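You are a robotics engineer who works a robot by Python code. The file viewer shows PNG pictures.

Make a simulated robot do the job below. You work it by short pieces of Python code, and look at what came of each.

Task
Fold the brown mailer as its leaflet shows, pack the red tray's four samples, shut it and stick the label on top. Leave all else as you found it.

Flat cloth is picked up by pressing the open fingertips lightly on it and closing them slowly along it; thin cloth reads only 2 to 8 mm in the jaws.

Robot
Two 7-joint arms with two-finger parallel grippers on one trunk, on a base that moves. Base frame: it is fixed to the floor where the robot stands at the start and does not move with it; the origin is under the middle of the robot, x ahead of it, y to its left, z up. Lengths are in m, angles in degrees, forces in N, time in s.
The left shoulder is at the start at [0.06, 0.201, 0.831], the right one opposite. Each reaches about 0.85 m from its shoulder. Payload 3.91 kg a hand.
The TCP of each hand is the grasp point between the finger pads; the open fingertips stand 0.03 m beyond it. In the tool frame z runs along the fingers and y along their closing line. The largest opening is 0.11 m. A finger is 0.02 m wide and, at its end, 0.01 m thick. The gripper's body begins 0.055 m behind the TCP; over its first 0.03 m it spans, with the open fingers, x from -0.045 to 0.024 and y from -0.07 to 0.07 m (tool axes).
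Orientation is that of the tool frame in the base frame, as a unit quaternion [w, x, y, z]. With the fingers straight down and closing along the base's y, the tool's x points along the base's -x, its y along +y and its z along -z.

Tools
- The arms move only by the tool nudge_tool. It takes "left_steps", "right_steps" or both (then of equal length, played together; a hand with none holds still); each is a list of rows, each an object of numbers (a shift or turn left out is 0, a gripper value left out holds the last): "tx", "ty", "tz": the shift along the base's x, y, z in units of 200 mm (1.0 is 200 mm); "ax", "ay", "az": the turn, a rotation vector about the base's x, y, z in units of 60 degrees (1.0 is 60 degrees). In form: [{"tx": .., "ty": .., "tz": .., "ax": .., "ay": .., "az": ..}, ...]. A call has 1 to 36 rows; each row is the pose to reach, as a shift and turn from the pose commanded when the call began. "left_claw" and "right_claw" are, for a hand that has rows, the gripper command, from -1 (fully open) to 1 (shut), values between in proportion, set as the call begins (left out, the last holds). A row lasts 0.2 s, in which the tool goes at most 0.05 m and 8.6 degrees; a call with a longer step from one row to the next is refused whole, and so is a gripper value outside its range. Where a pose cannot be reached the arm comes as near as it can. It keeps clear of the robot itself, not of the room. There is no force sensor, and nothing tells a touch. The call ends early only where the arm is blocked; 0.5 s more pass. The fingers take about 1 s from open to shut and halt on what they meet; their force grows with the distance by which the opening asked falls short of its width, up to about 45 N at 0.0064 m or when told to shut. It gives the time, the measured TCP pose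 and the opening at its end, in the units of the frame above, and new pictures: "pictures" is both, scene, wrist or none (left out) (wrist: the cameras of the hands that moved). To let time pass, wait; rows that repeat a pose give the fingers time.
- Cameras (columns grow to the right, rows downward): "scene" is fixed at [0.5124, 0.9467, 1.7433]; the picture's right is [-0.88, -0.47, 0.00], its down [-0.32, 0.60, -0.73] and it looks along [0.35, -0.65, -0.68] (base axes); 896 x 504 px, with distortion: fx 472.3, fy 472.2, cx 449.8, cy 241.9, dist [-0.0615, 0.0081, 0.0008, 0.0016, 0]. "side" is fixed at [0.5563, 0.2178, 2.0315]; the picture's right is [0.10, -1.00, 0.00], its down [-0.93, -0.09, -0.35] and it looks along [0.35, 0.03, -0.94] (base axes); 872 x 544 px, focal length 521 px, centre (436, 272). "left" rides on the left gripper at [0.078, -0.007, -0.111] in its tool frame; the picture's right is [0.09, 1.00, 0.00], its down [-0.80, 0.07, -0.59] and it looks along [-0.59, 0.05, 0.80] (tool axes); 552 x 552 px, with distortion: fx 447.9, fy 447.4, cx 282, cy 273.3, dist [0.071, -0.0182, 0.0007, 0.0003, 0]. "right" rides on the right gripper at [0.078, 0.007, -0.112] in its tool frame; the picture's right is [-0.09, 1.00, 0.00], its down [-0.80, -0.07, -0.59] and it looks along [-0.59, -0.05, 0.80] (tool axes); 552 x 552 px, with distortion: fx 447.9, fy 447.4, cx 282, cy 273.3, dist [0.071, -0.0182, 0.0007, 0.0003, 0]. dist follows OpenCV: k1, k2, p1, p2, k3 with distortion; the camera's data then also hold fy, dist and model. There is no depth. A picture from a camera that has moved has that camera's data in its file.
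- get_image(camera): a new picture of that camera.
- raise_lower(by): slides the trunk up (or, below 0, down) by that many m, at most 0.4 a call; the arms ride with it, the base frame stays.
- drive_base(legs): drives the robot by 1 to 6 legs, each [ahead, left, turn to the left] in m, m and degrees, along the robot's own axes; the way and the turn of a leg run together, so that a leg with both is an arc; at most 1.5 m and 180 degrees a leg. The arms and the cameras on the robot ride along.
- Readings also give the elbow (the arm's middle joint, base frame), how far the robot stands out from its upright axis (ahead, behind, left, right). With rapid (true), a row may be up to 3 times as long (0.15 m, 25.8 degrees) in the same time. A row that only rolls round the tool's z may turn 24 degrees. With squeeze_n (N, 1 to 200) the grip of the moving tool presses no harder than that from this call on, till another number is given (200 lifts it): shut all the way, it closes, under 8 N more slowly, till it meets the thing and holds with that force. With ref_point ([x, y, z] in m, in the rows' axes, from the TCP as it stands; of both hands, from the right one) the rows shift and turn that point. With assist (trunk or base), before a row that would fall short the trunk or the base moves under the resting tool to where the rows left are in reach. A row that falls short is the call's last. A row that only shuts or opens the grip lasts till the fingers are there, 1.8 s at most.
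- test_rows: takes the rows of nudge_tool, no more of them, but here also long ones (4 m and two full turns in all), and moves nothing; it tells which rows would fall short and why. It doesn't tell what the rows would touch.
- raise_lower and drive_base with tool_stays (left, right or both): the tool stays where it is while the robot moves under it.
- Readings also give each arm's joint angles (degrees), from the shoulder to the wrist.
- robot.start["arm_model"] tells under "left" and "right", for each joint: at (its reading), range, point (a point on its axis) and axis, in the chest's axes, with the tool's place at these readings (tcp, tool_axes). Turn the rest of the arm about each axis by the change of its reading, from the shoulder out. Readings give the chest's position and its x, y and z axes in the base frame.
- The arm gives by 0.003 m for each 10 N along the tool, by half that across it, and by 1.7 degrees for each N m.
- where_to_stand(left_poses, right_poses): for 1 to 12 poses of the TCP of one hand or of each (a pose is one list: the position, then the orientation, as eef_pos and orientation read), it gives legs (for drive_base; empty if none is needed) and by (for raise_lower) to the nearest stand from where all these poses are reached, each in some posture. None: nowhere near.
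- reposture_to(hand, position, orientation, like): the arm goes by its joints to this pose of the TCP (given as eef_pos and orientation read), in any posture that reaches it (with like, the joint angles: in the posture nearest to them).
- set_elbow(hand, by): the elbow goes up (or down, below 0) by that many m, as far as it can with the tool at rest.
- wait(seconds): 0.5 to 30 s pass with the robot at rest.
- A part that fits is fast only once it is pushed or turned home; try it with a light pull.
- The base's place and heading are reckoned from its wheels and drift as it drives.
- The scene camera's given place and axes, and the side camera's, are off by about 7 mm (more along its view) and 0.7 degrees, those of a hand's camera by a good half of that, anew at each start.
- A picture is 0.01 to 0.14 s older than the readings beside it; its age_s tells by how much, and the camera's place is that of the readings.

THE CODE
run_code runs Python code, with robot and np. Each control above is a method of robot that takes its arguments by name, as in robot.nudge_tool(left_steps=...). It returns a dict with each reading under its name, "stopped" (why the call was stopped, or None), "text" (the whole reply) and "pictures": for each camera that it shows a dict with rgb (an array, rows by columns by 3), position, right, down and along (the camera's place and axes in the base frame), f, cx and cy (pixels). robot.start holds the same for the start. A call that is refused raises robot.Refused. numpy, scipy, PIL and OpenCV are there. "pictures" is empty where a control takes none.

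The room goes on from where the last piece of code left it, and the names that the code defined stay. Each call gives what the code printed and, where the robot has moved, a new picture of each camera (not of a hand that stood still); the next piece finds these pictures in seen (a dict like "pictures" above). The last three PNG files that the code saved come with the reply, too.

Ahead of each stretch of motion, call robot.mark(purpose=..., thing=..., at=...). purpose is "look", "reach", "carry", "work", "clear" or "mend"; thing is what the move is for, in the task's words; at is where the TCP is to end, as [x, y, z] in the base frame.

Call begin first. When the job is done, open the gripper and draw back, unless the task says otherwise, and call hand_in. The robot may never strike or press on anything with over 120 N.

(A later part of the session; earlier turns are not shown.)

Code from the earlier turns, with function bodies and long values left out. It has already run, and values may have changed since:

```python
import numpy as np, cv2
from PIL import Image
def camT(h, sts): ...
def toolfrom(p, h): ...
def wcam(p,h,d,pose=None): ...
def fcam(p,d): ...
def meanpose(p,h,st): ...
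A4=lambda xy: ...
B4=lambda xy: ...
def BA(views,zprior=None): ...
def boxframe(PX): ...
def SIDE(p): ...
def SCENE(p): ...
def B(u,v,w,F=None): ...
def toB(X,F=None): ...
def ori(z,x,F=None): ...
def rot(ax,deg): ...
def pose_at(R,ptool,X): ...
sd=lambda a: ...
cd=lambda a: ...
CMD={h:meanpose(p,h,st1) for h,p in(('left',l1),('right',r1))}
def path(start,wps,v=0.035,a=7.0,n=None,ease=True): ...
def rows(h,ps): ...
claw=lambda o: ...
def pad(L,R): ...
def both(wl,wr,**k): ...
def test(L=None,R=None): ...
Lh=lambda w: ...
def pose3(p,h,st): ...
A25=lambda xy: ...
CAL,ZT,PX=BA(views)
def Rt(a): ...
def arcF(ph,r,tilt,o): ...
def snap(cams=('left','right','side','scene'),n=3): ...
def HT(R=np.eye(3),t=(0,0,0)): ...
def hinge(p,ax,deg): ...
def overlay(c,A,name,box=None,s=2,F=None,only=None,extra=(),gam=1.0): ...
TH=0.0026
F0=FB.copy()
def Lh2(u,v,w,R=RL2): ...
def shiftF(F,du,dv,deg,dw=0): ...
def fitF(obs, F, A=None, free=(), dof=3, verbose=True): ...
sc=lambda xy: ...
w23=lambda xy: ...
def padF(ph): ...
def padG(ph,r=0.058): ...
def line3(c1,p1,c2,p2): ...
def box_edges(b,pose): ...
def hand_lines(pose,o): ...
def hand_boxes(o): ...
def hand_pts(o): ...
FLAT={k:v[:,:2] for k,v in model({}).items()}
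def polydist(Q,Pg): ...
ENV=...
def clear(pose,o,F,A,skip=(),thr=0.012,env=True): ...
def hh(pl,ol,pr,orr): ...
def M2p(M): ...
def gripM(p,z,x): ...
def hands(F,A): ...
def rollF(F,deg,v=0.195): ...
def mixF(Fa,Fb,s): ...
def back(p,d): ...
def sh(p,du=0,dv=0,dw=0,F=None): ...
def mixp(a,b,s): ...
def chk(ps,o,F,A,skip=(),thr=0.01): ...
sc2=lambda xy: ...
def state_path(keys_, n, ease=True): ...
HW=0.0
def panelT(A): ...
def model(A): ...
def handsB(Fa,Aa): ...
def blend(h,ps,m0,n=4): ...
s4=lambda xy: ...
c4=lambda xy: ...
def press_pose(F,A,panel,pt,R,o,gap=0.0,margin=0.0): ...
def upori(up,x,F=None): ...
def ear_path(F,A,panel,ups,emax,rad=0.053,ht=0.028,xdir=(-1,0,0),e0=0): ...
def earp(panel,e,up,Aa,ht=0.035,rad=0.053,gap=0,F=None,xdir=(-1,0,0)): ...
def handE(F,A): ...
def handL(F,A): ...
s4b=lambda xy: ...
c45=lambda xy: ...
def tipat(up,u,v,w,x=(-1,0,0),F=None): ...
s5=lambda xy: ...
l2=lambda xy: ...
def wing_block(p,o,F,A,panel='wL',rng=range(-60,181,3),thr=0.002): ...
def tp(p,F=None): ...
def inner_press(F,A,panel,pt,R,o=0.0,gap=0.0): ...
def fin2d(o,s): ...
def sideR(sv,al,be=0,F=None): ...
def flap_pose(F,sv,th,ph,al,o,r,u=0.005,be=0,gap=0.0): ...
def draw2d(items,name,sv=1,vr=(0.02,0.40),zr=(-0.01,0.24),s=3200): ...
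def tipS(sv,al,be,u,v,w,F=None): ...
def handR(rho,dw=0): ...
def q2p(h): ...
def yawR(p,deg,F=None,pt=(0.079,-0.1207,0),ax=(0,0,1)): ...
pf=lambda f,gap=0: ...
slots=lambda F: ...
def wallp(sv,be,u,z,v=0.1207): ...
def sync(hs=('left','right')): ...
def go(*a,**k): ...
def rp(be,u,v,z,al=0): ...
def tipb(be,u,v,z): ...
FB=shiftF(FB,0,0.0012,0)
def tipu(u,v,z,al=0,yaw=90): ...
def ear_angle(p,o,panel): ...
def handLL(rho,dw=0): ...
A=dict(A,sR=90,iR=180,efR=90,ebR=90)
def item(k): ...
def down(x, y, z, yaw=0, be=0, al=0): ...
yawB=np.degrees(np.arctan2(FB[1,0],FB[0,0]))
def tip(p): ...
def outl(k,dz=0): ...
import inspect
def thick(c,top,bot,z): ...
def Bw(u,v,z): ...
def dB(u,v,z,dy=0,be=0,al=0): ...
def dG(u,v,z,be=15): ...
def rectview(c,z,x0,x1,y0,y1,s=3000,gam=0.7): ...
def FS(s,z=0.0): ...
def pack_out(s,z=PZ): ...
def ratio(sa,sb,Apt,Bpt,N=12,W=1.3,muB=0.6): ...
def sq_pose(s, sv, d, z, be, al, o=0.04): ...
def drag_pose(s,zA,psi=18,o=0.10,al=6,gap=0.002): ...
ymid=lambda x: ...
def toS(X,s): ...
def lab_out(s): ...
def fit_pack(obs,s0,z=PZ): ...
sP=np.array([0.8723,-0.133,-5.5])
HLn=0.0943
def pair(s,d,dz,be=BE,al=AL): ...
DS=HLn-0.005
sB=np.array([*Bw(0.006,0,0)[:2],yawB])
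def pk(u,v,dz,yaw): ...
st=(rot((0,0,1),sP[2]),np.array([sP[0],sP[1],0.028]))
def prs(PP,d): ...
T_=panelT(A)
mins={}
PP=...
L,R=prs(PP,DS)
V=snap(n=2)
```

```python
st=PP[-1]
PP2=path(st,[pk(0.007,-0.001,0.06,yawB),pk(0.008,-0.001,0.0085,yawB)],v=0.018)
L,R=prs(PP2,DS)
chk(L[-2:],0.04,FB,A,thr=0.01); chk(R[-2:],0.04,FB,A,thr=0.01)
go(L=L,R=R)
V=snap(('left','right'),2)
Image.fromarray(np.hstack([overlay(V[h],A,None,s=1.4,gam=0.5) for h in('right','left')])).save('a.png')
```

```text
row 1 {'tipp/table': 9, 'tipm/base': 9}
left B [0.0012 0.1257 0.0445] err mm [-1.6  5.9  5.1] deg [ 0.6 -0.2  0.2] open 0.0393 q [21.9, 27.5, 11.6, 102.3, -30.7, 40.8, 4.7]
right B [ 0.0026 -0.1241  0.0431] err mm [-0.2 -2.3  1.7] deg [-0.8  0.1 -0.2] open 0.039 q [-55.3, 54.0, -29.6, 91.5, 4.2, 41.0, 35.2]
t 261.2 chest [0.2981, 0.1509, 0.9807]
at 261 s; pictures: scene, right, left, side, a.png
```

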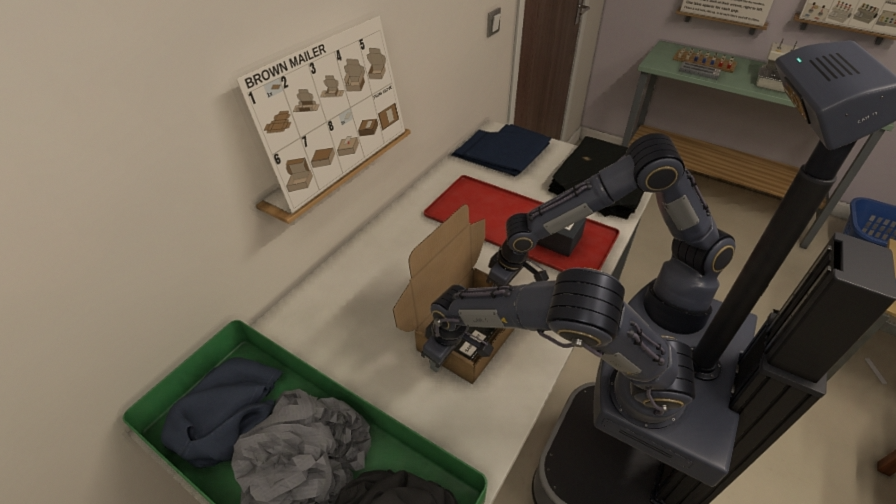

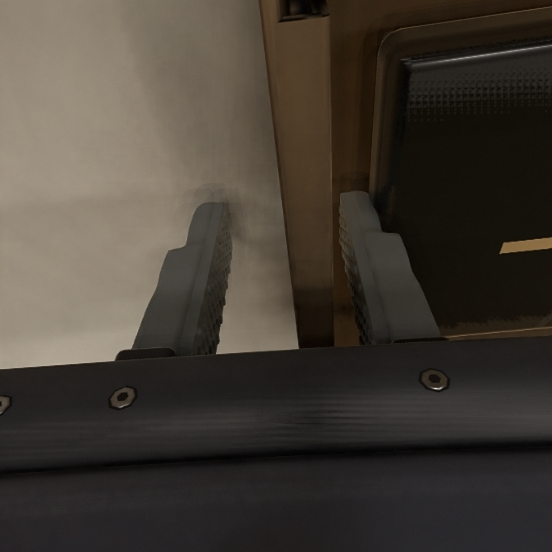

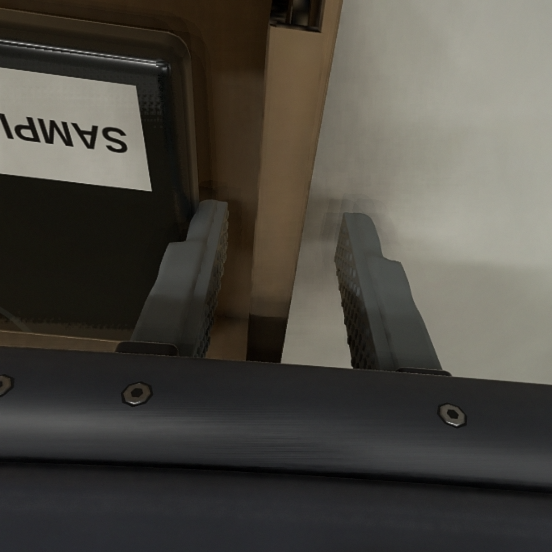

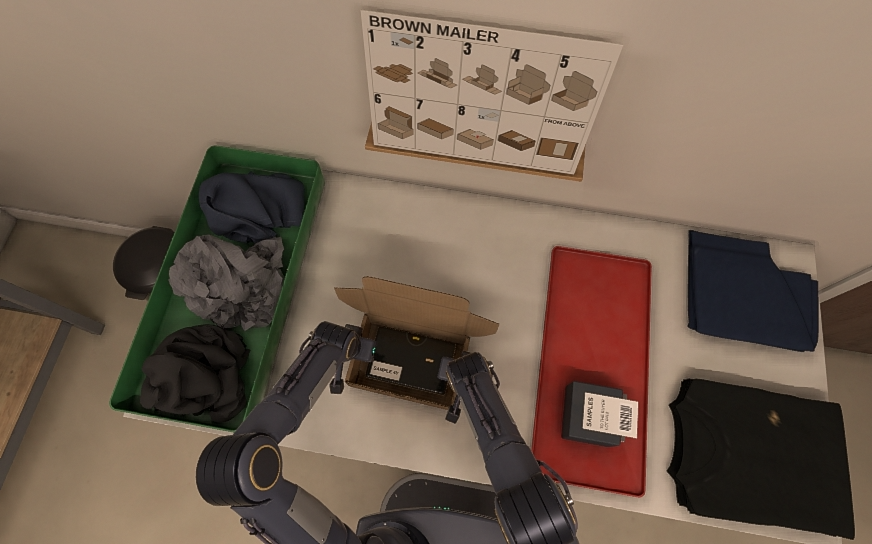

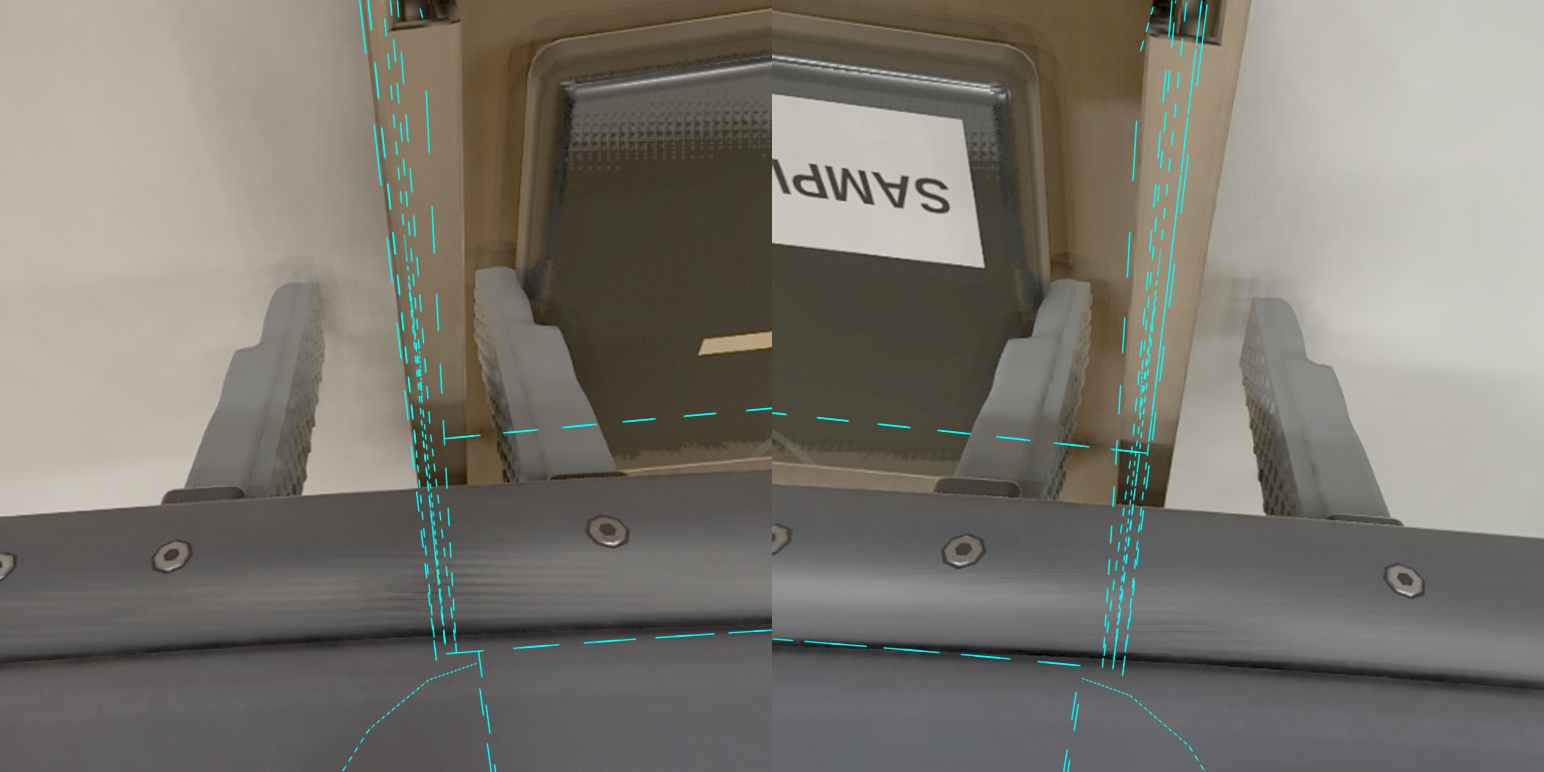

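```python
V=snap(('side','scene'),12)
im=V['side']['rgb']; src=np.float32([(372,90),(605,112),(583,175),(374,146)]); dst=np.float32([(0,0),(1600,0),(1600,440),(0,440)])
a=cv2.warpPerspective(im,cv2.getPerspectiveTransform(src,dst),(1600,440),flags=cv2.INTER_LANCZOS4)
im=V['scene']['rgb']; src=np.float32([(268,158),(392,80),(405,134),(293,212)])
b=cv2.warpPerspective(im,cv2.getPerspectiveTransform(src,dst),(1600,440),flags=cv2.INTER_LANCZOS4)
Image.fromarray(np.vstack([a,b])).save('a.png')
for k in ('l','t','wL','f','b','iL','sL'): print(k,FLAT[k].tolist())
print(HW,TH)
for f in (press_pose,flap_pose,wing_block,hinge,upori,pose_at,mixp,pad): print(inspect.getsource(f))
print([k for k in robot.start['arm_model']['left']], robot.start['arm_model']['left'])
```

```text
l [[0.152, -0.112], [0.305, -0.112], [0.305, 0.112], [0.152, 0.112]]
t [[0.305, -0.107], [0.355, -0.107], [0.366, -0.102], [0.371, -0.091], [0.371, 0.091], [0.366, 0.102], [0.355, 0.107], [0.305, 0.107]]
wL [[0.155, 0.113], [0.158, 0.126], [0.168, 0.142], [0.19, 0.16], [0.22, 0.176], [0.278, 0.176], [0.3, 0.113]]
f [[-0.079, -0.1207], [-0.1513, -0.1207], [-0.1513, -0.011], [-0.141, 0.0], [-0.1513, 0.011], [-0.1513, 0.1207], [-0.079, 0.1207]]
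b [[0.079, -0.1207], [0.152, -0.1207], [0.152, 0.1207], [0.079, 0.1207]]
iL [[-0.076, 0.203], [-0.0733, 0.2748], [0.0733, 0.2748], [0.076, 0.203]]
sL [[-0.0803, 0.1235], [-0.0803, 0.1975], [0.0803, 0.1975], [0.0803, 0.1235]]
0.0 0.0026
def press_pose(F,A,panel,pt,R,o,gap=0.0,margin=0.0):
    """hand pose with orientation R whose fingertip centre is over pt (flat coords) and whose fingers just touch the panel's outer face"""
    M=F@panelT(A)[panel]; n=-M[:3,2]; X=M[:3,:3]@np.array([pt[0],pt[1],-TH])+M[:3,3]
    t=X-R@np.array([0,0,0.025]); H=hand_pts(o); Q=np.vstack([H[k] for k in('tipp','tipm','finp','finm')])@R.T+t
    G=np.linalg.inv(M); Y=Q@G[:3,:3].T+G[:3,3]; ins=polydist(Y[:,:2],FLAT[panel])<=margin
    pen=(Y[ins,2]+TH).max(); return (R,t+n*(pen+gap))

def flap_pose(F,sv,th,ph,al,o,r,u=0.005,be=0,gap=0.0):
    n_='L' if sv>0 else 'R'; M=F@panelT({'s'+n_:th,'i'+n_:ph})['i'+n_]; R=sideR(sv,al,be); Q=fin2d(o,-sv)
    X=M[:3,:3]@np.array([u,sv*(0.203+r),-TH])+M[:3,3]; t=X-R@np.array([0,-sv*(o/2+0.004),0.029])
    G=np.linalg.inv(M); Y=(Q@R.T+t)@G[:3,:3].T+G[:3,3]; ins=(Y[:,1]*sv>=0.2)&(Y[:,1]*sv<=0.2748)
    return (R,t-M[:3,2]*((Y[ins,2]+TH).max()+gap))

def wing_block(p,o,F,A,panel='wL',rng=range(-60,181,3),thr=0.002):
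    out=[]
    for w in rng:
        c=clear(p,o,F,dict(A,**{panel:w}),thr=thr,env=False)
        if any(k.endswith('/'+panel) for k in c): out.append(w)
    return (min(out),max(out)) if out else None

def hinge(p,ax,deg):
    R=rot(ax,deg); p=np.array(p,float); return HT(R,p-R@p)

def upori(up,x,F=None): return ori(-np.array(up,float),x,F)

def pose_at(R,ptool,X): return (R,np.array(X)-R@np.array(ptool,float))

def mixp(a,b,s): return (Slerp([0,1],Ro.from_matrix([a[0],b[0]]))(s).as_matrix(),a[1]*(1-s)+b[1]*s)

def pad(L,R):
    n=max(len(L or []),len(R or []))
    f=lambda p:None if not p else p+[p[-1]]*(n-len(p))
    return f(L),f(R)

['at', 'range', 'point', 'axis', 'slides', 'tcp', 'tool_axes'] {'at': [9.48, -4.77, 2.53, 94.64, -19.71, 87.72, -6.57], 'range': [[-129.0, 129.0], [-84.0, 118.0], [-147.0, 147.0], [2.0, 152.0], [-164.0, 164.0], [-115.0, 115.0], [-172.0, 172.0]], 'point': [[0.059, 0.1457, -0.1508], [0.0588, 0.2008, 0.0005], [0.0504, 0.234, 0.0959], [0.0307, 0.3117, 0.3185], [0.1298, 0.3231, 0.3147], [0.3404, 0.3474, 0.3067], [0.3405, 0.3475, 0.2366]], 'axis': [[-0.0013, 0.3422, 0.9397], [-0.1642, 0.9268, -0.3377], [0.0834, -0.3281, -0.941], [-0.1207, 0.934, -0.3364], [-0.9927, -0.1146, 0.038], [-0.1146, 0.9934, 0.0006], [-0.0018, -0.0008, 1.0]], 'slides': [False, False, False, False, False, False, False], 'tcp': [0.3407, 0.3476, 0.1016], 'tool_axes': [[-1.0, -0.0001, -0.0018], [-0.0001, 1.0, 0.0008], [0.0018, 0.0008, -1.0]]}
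at 261 s; pictures: a.png
```

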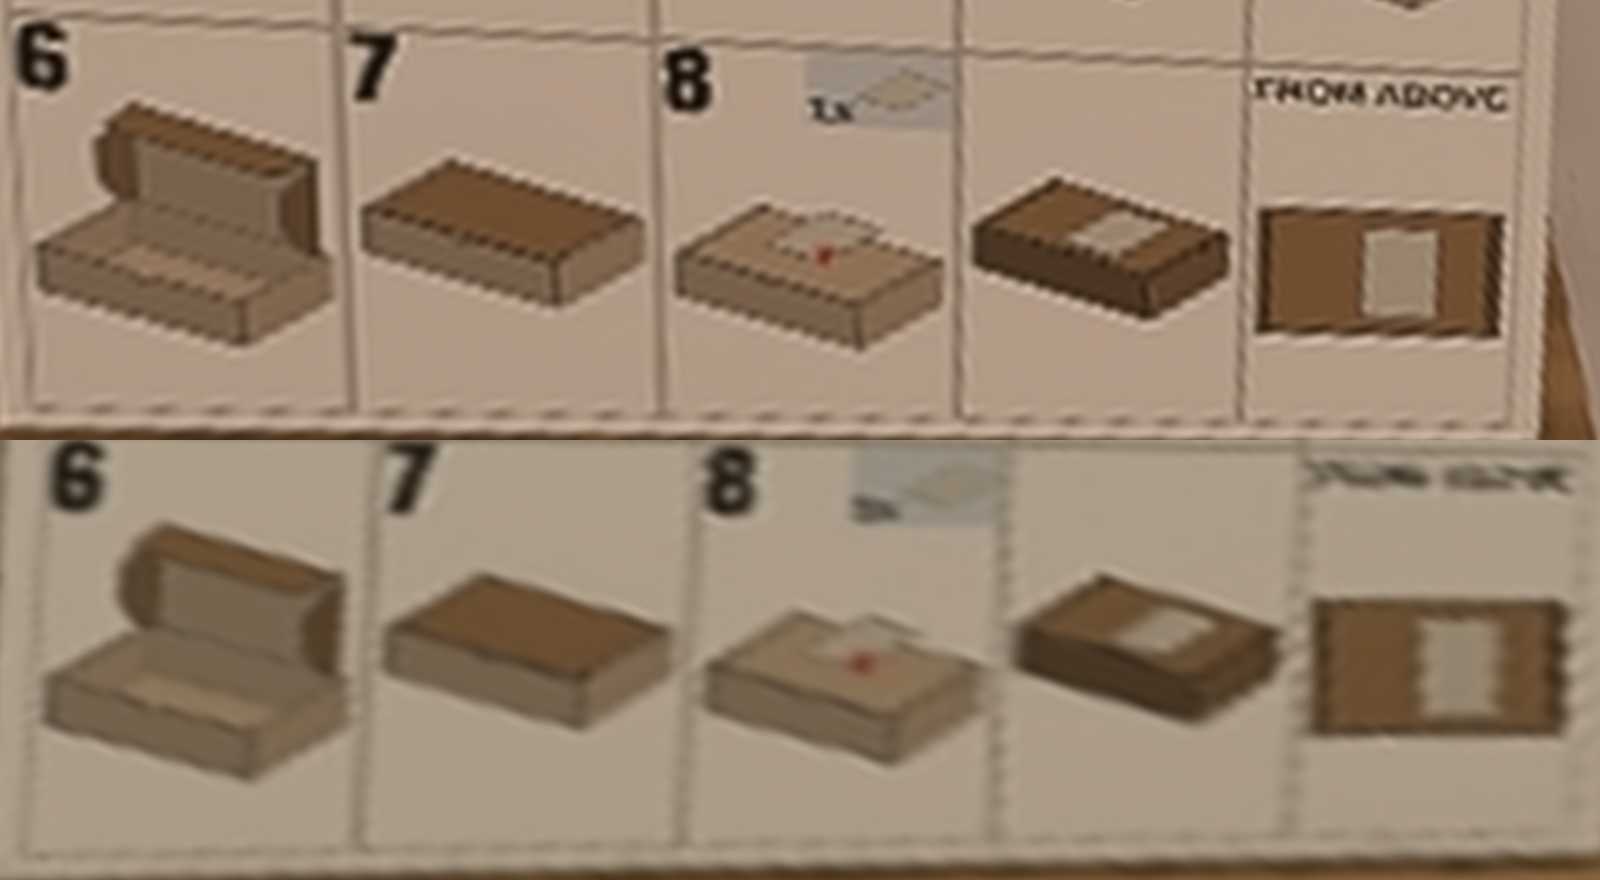

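```python
HL=np.array([0.080,0,0.0725])
def lidM(l,F=None,H=None):
    F=FB if F is None else F; H=HL if H is None else H
    # x: inner normal (towards the front when upright), y: -v ... keep it simple: columns = (s, v, n_in)
    es=np.array([-sd(l),0,cd(l)]); en=np.array([-cd(l),0,-sd(l)]); M=np.eye(4); M[:3,0]=es; M[:3,1]=(0,1,0); M[:3,2]=en; M[:3,3]=H
    return F@M
def wing_axes(sv,l,a,F=None,H=None):
    M=lidM(l,F,H); es,ev,en=M[:3,0],M[:3,1],M[:3,2]
    ew=sv*ev*cd(a)+en*sd(a); return M[:3,3]+sv*0.112*ev,es,ew
def wing_pose(sv,l,a,s=0.10,w=0.05,ga=3,F=None,H=None,dn=0):
    O,es,ew=wing_axes(sv,l,a,F,H); up=es*cd(ga)+ew*sd(ga); x=ew*cd(ga)-es*sd(ga); z=-up; R=np.c_[x,np.cross(z,x),z]
    nout=-(-sv*lidM(l,F,H)[:3,1]*sd(a)+lidM(l,F,H)[:3,2]*cd(a))
    return pose_at(R,(0,0,0.03),O+es*s+ew*w+nout*dn)
print(np.linalg.det(lidM(10)[:3,:3]))
def rel(sv):
    i=0 if sv>0 else 1
    s_=np.array([*Bw(0.008,-0.001,0)[:2],yawB])
    a=[pair(s_,HLn-0.002,0.0075)[i],pair(s_,HLn+0.003,0.0075)[i],pair(s_,HLn+0.004,0.02)[i]]
    wp=[pair(s_,HLn+0.005,0.085)[i],dB(0.0,sv*0.15,0.16,-sv*35,5,sv*2),dB(0.035,sv*0.168,0.225,-sv*72,2),wing_pose(sv,-5,0,s=0.175,w=0.052),wing_pose(sv,-5,0,s=0.158,w=0.05)]
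    return a+path(a[-1],wp,v=0.035,a=7.5)
L=rel(1);R=rel(-1); print(len(L),len(R))
chk(L[3:],0.04,FB,A,thr=0.009); print('--'); chk(R[3:],0.04,FB,A,thr=0.009)
test(L,R)
seq=[(-5,0),(-5,30),(-4,60),(-2,99),(15,99),(32,99),(48,99)]
for k in range(1,len(seq)+1):
    l,a=seq[k-1]; A2=dict(A,l=l,wL=a,wR=a)
    print(seq[k-1],clear(wing_pose(1,l,a),0.003,FB,A2,skip=('wL',),thr=0.012),end=' ')
    test([L[8],L[12],L[-1]]+[wing_pose(1,*q) for q in seq[:k]],[R[8],R[12],R[-1]]+[wing_pose(-1,*q) for q in seq[:k]])
```

```text
1.0
20 20
  row 0 {'tipm/iL': 7, 'finm/iL': 6}
  row 1 {'tipm/iL': 7}
--
  row 0 {'tipp/iR': 5, 'finp/iR': 4}
  row 1 {'tipp/iR': 5}
20 rows: every row is in reach
(-5, 0) {'motor/t': 12} 4 rows: every row is in reach
(-5, 30) {'motor/t': 11} 5 rows: every row is in reach
(-4, 60) {'motor/t': 9} 6 rows: every row is in reach
(-2, 99) {'motor/t': 3} 7 rows: every row is in reach
(15, 99) {'motor/t': 3} 8 rows: every row is in reach
(32, 99) {'motor/t': 4} 9 rows: every row is in reach
(48, 99) {'motor/t': 4} 10 rows: every row is in reach
at 261 s; pictures: scene, side
```

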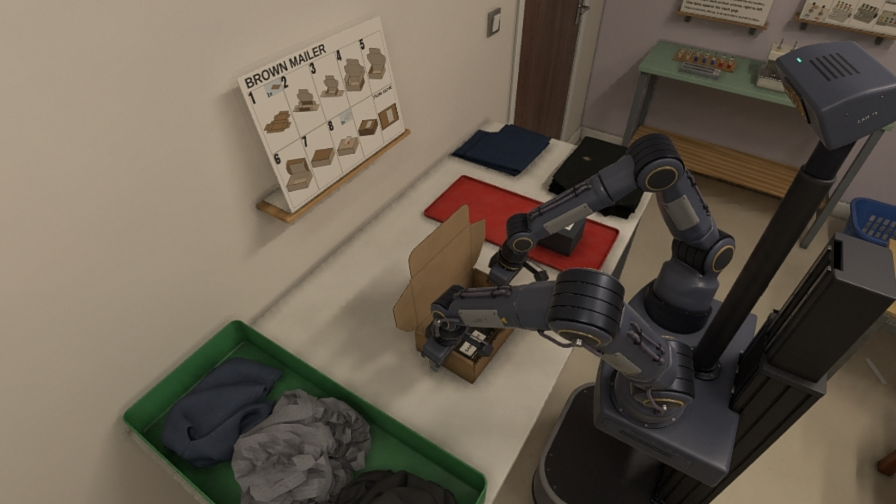

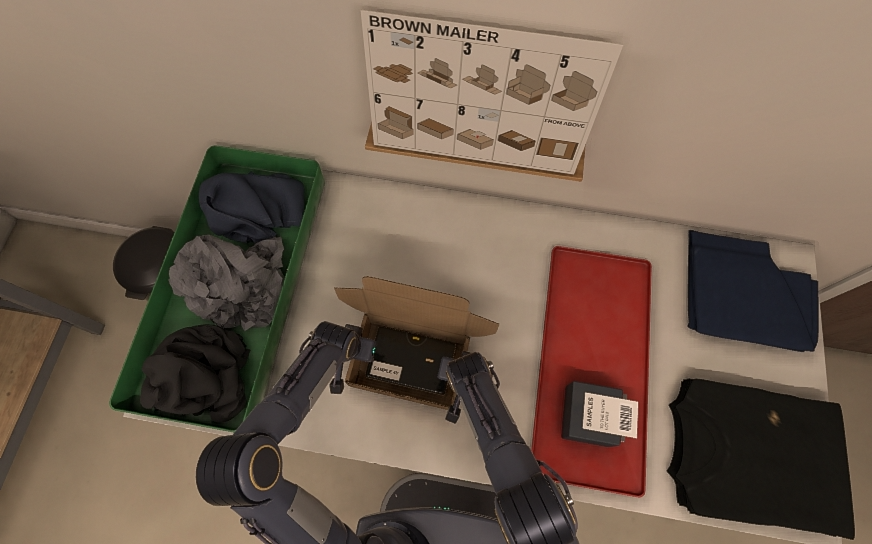

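```python
def rel(sv):
    i=0 if sv>0 else 1
    s_=np.array([*Bw(0.008,-0.0005,0)[:2],yawB])
    a=[pair(s_,HLn-0.002,0.0068)[i],pair(s_,HLn+0.0025,0.0068)[i],pair(s_,HLn+0.003,0.012)[i]]
    wp=[pair(s_,HLn+0.005,0.088)[i],dB(0.0,sv*0.15,0.16,-sv*35,5,sv*2),dB(0.035,sv*0.168,0.228,-sv*72,2),wing_pose(sv,-5,0,s=0.178,w=0.052),wing_pose(sv,-5,0,s=0.162,w=0.05)]
    return a+path(a[-1],wp,v=0.035,a=7.5)
L=rel(1);R=rel(-1); test(L,R); chk(L[6:],0.04,FB,A,thr=0.012)
robot.mark(purpose='clear',thing='bagged shirt sample',at=[float(x) for x in R[6][1]])
robot.mark(purpose='reach',thing='lid wings of the brown mailer',at=[float(x) for x in wing_pose(-1,-5,0)[1]])
go(L=L,R=R)
V=snap(n=3); Vw=V
Image.fromarray(np.hstack([overlay(V[h],A,None,s=1.4,gam=0.7) for h in('right','left')])).save('a.png')
overlay(V['side'],A,'b.png',(270,260,560,440),5)
```

```text
20 rows: every row is in reach
left B [0.0963 0.1647 0.2644] err mm [-0.5  1.1  0.7] deg [0.2 0.3 0.1] open 0.0399 q [11.6, 45.3, 25.5, 30.5, -37.1, 111.1, -96.9]
right B [ 0.0949 -0.1652  0.2647] err mm [-1.8 -1.7  1. ] deg [-0.2  0.2 -0.3] open 0.0398 q [-32.1, 54.9, -8.9, 33.5, -5.8, 103.6, -59.9]
t 266.4 chest [0.2989, 0.1501, 0.9794]
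at 266 s; pictures: scene, right, left, side, a.png, b.png
```

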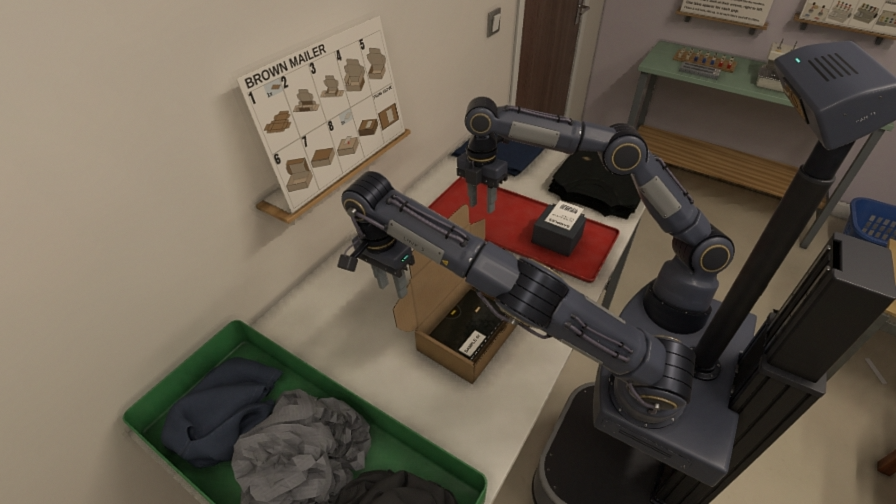

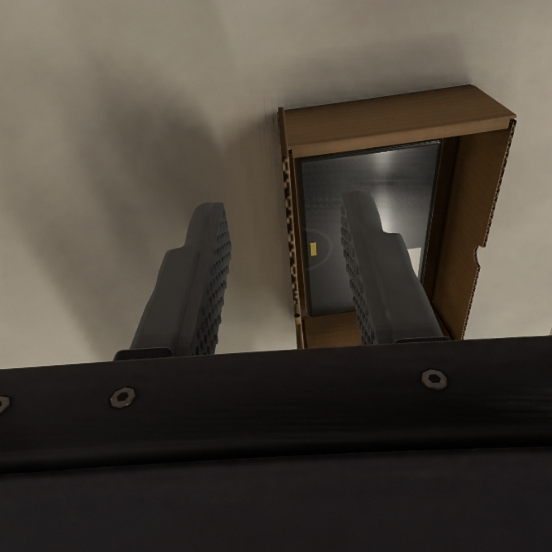

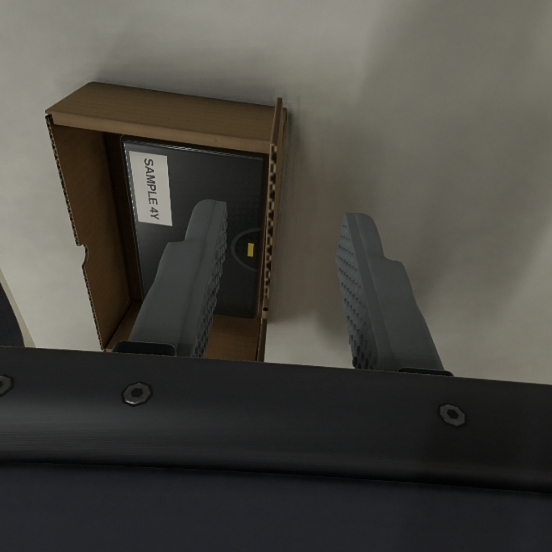

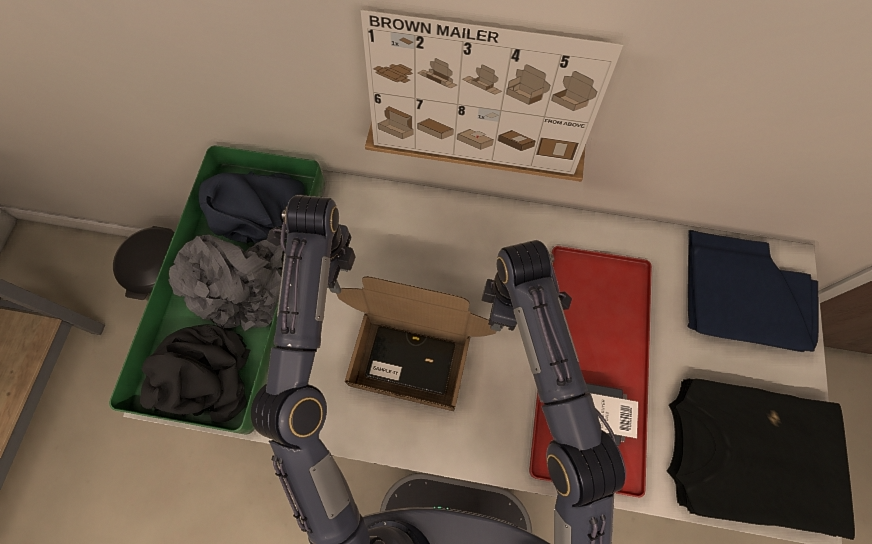

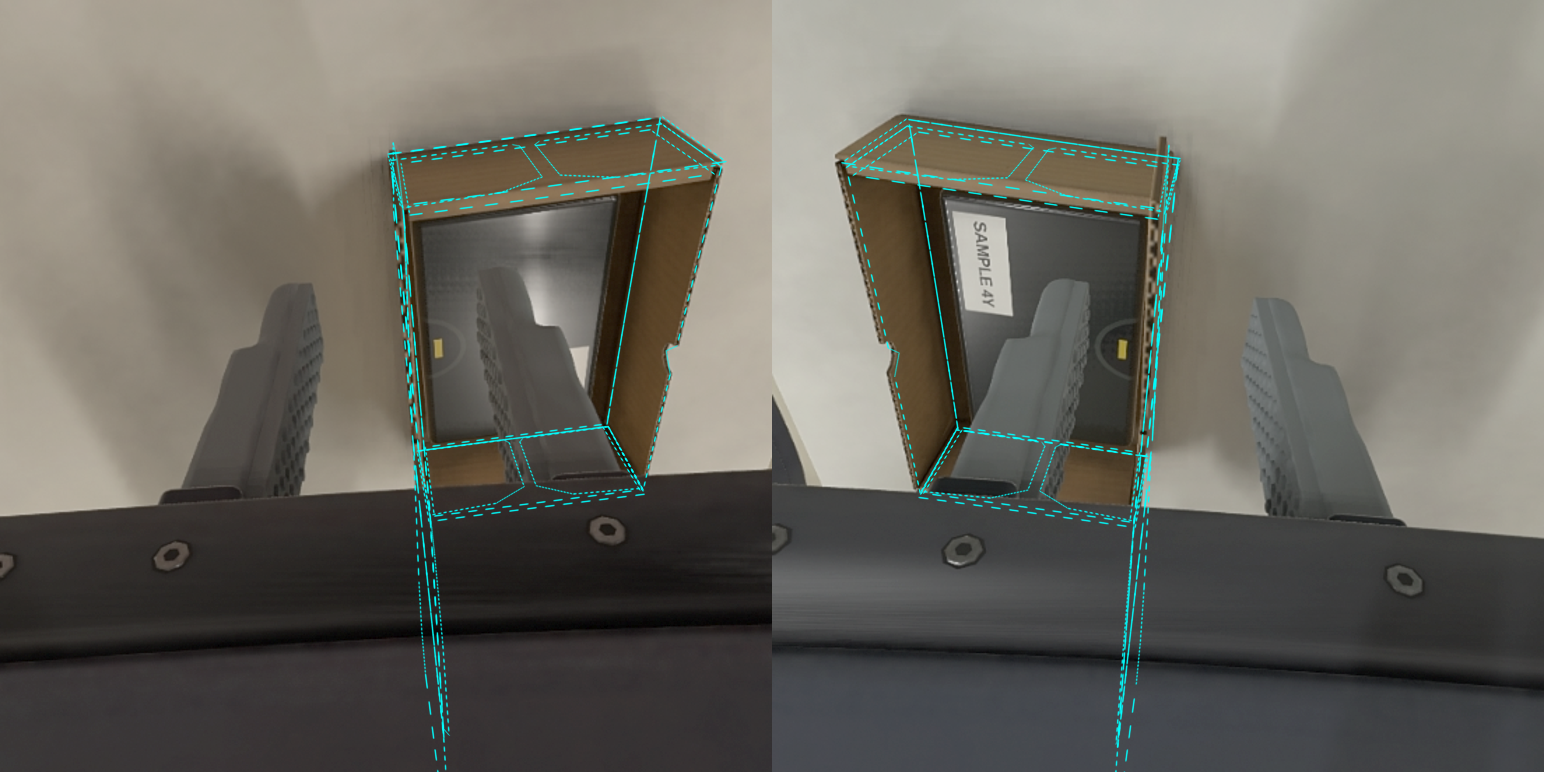

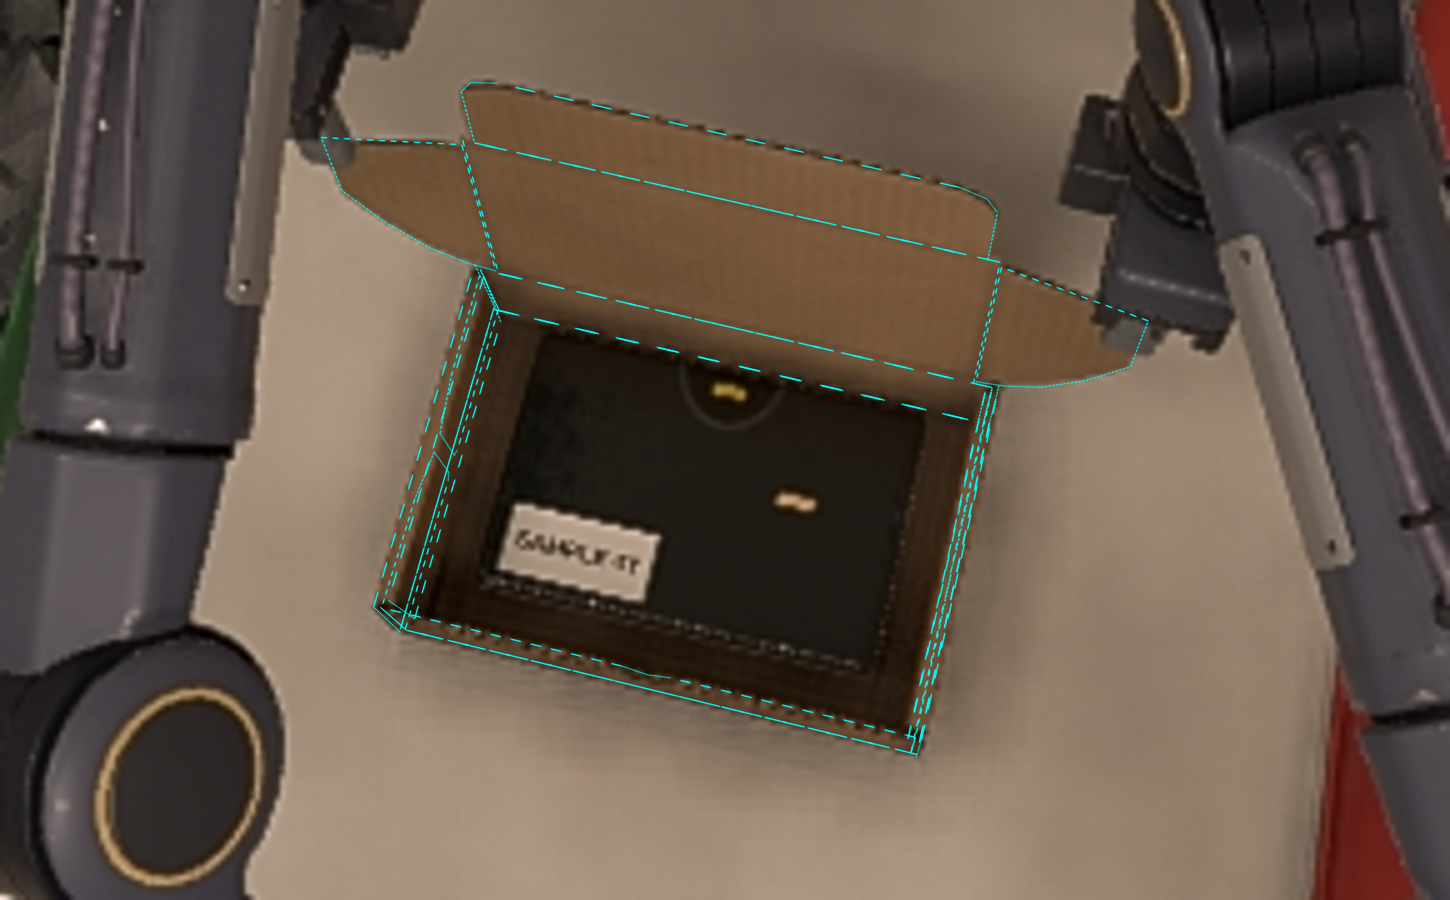

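```python
dvv=FB[:3,1]*0.0025
FB=FB.copy(); FB[:3,3]+=dvv
for c_ in ('side','scene'): CAL[c_]=CAL[c_].copy(); CAL[c_][:3]+=dvv
print(toB(FB[:3,3]))
def wp2(l,a,**k):
    pl_=wing_pose(1,l,a,**k); pr_=wing_pose(-1,l,a,**k)
    return (pl_[0],pl_[1]-np.array([0,0,0.0015])),(pr_[0],pr_[1]-np.array([0,0,0.001]))
gl,gr=wp2(-5,0,w=0.051,ga=4)
L,R=both([gl],[gr],v=0.022)
test(L,R)
go(L=L,R=R)
go(L=[CMD['left']],R=[CMD['right']],lo=0.0,ro=0.0,sq=25)
V=snap(('left','right'),2)
Image.fromarray(np.hstack([overlay(V[h],A,None,s=1.4,gam=0.7) for h in('right','left')])).save('a.png')
```

```text
[0. 0. 0.]
5 rows: every row is in reach
left B [0.092  0.1657 0.2028] err mm [0.7 0.6 2.4] deg [ 0.1  0.3 -0.1] open 0.0399 q [18.0, 43.0, 26.2, 45.7, -34.2, 99.4, -94.1]
right B [ 0.0916 -0.1658  0.2034] err mm [ 0.3 -0.7  2.5] deg [ 0.1 -0.  -0.1] open 0.0398 q [-31.1, 52.3, -8.2, 49.2, -5.5, 89.8, -59.4]
t 267.8 chest [0.2989, 0.1501, 0.9794]
left B [0.0919 0.1659 0.2028] err mm [0.6 0.8 2.4] deg [0.  0.  0.1] open 0.0024 q [18.2, 42.8, 26.2, 46.0, -34.0, 99.1, -94.0]
right B [ 0.0921 -0.1653  0.2033] err mm [ 0.8 -0.2  2.4] deg [-0.   0.1 -0.1] open 0.0022 q [-31.2, 52.4, -8.3, 49.0, -5.6, 89.9, -59.3]
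t 270.7 chest [0.299, 0.1501, 0.9794]
at 271 s; pictures: scene, right, left, side, a.png
```

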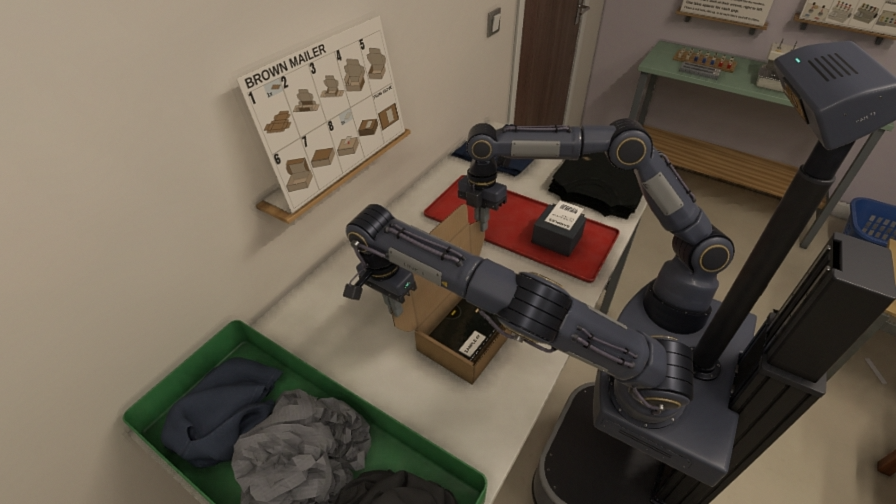

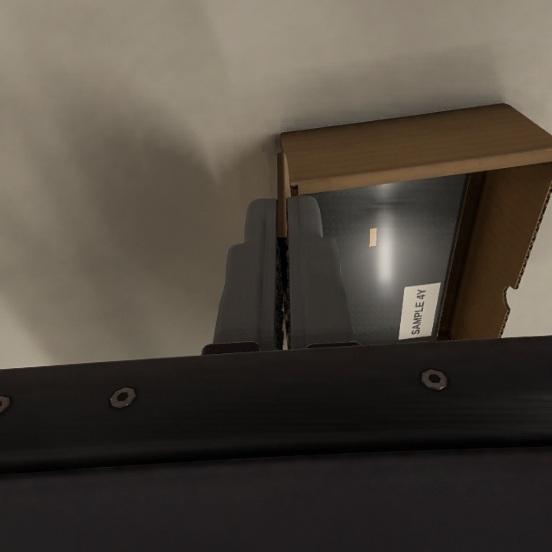

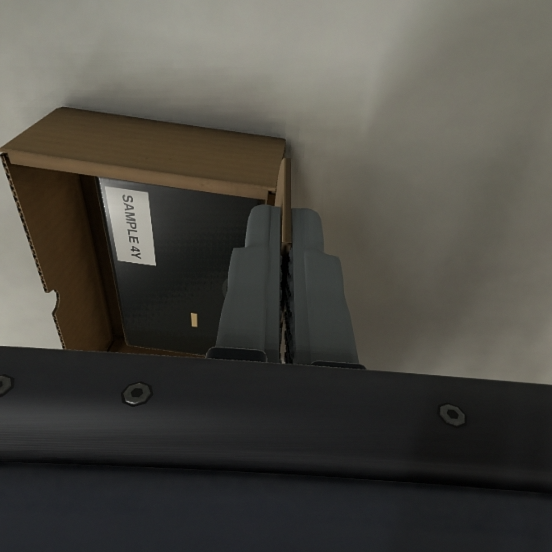

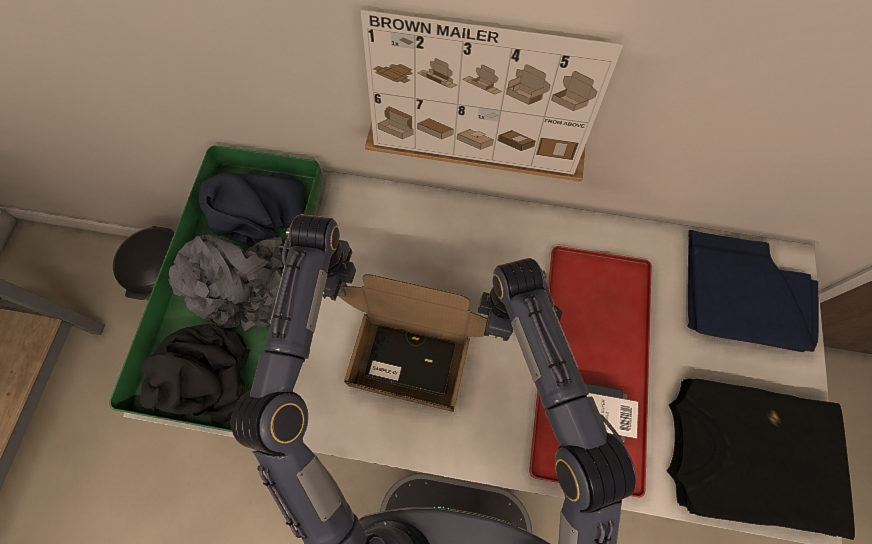

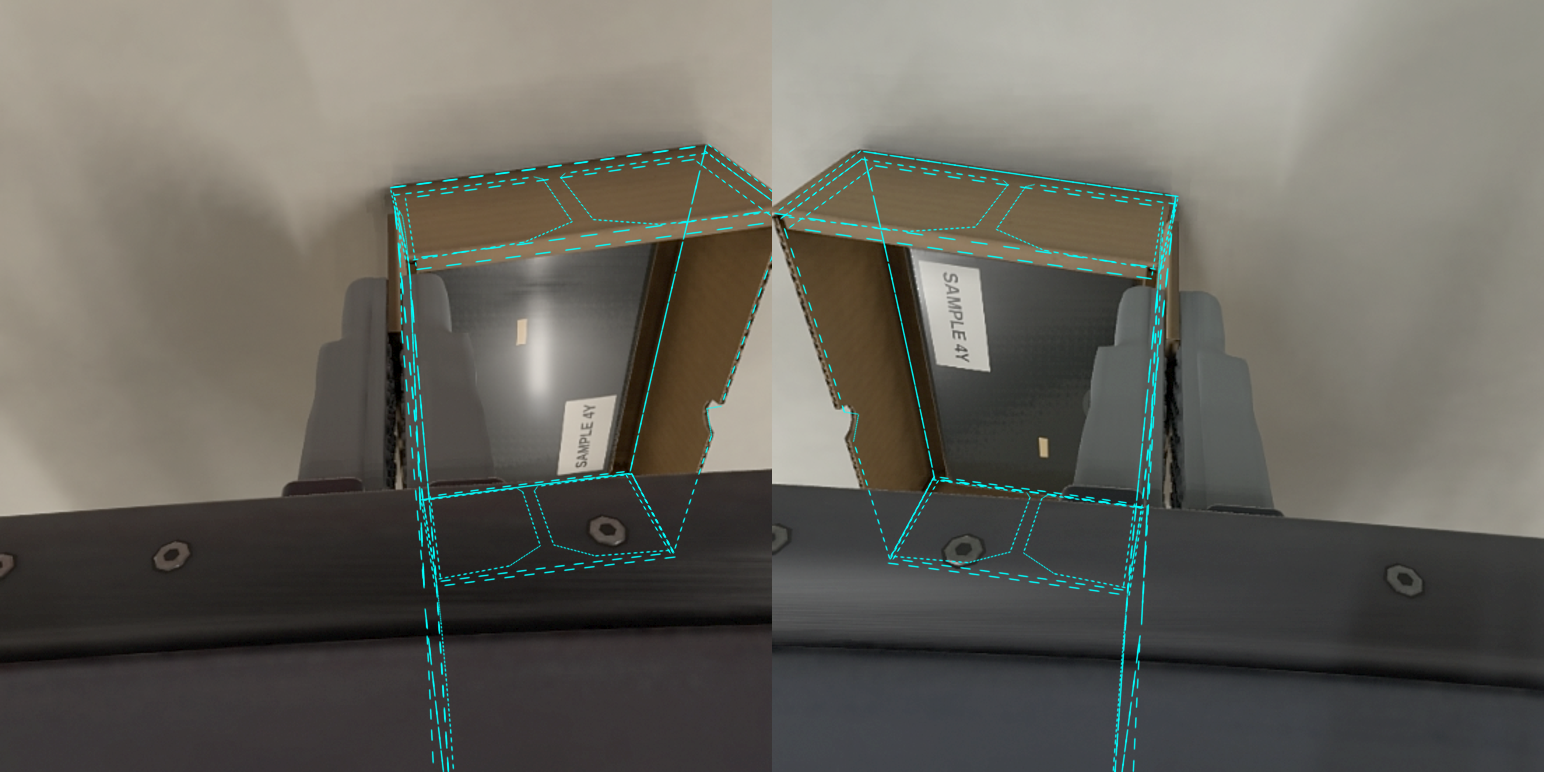

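```python
def ease(n):
    w=np.ones(n); w[0]=w[-1]=0.35; w[1]=w[-2]=0.75; return np.cumsum(w)/w.sum()
WK=dict(w=0.051,ga=4)
P_=[wp2(-5+2*q,99*q,**WK) for q in ease(15)]
L=[p[0] for p in P_]; R=[p[1] for p in P_]
test(L,R)
robot.mark(purpose='work',thing='lid wings of the brown mailer (fold in)',at=[float(x) for x in R[-1][1]])
go(L=L,R=R)
A.update(l=-3,wL=99,wR=99)
V=snap(n=2)
Image.fromarray(np.hstack([overlay(V[h],A,None,s=1.4,gam=0.7) for h in('right','left')])).save('a.png')
overlay(V['side'],A,'b.png',(270,260,560,440),5)
overlay(V['scene'],A,'c.png',(370,190,570,450),4)
```

```text
15 rows: every row is in reach
left B [0.034  0.1051 0.2059] err mm [-0.5  1.4  2.4] deg [-0.1 -0.2 -0.2] open 0.0024 q [6.8, 24.8, 10.0, 76.5, -25.1, 79.6, 12.0]
right B [ 0.0332 -0.103   0.2061] err mm [-1.2  0.7  2.1] deg [ 0.2 -0.1  0.2] open 0.0022 q [-52.7, 53.0, -30.7, 58.1, 6.0, 83.3, 41.9]
t 274.2 chest [0.2981, 0.1516, 0.9813]
at 274 s; pictures: scene, right, left, side, a.png, b.png, c.png
```

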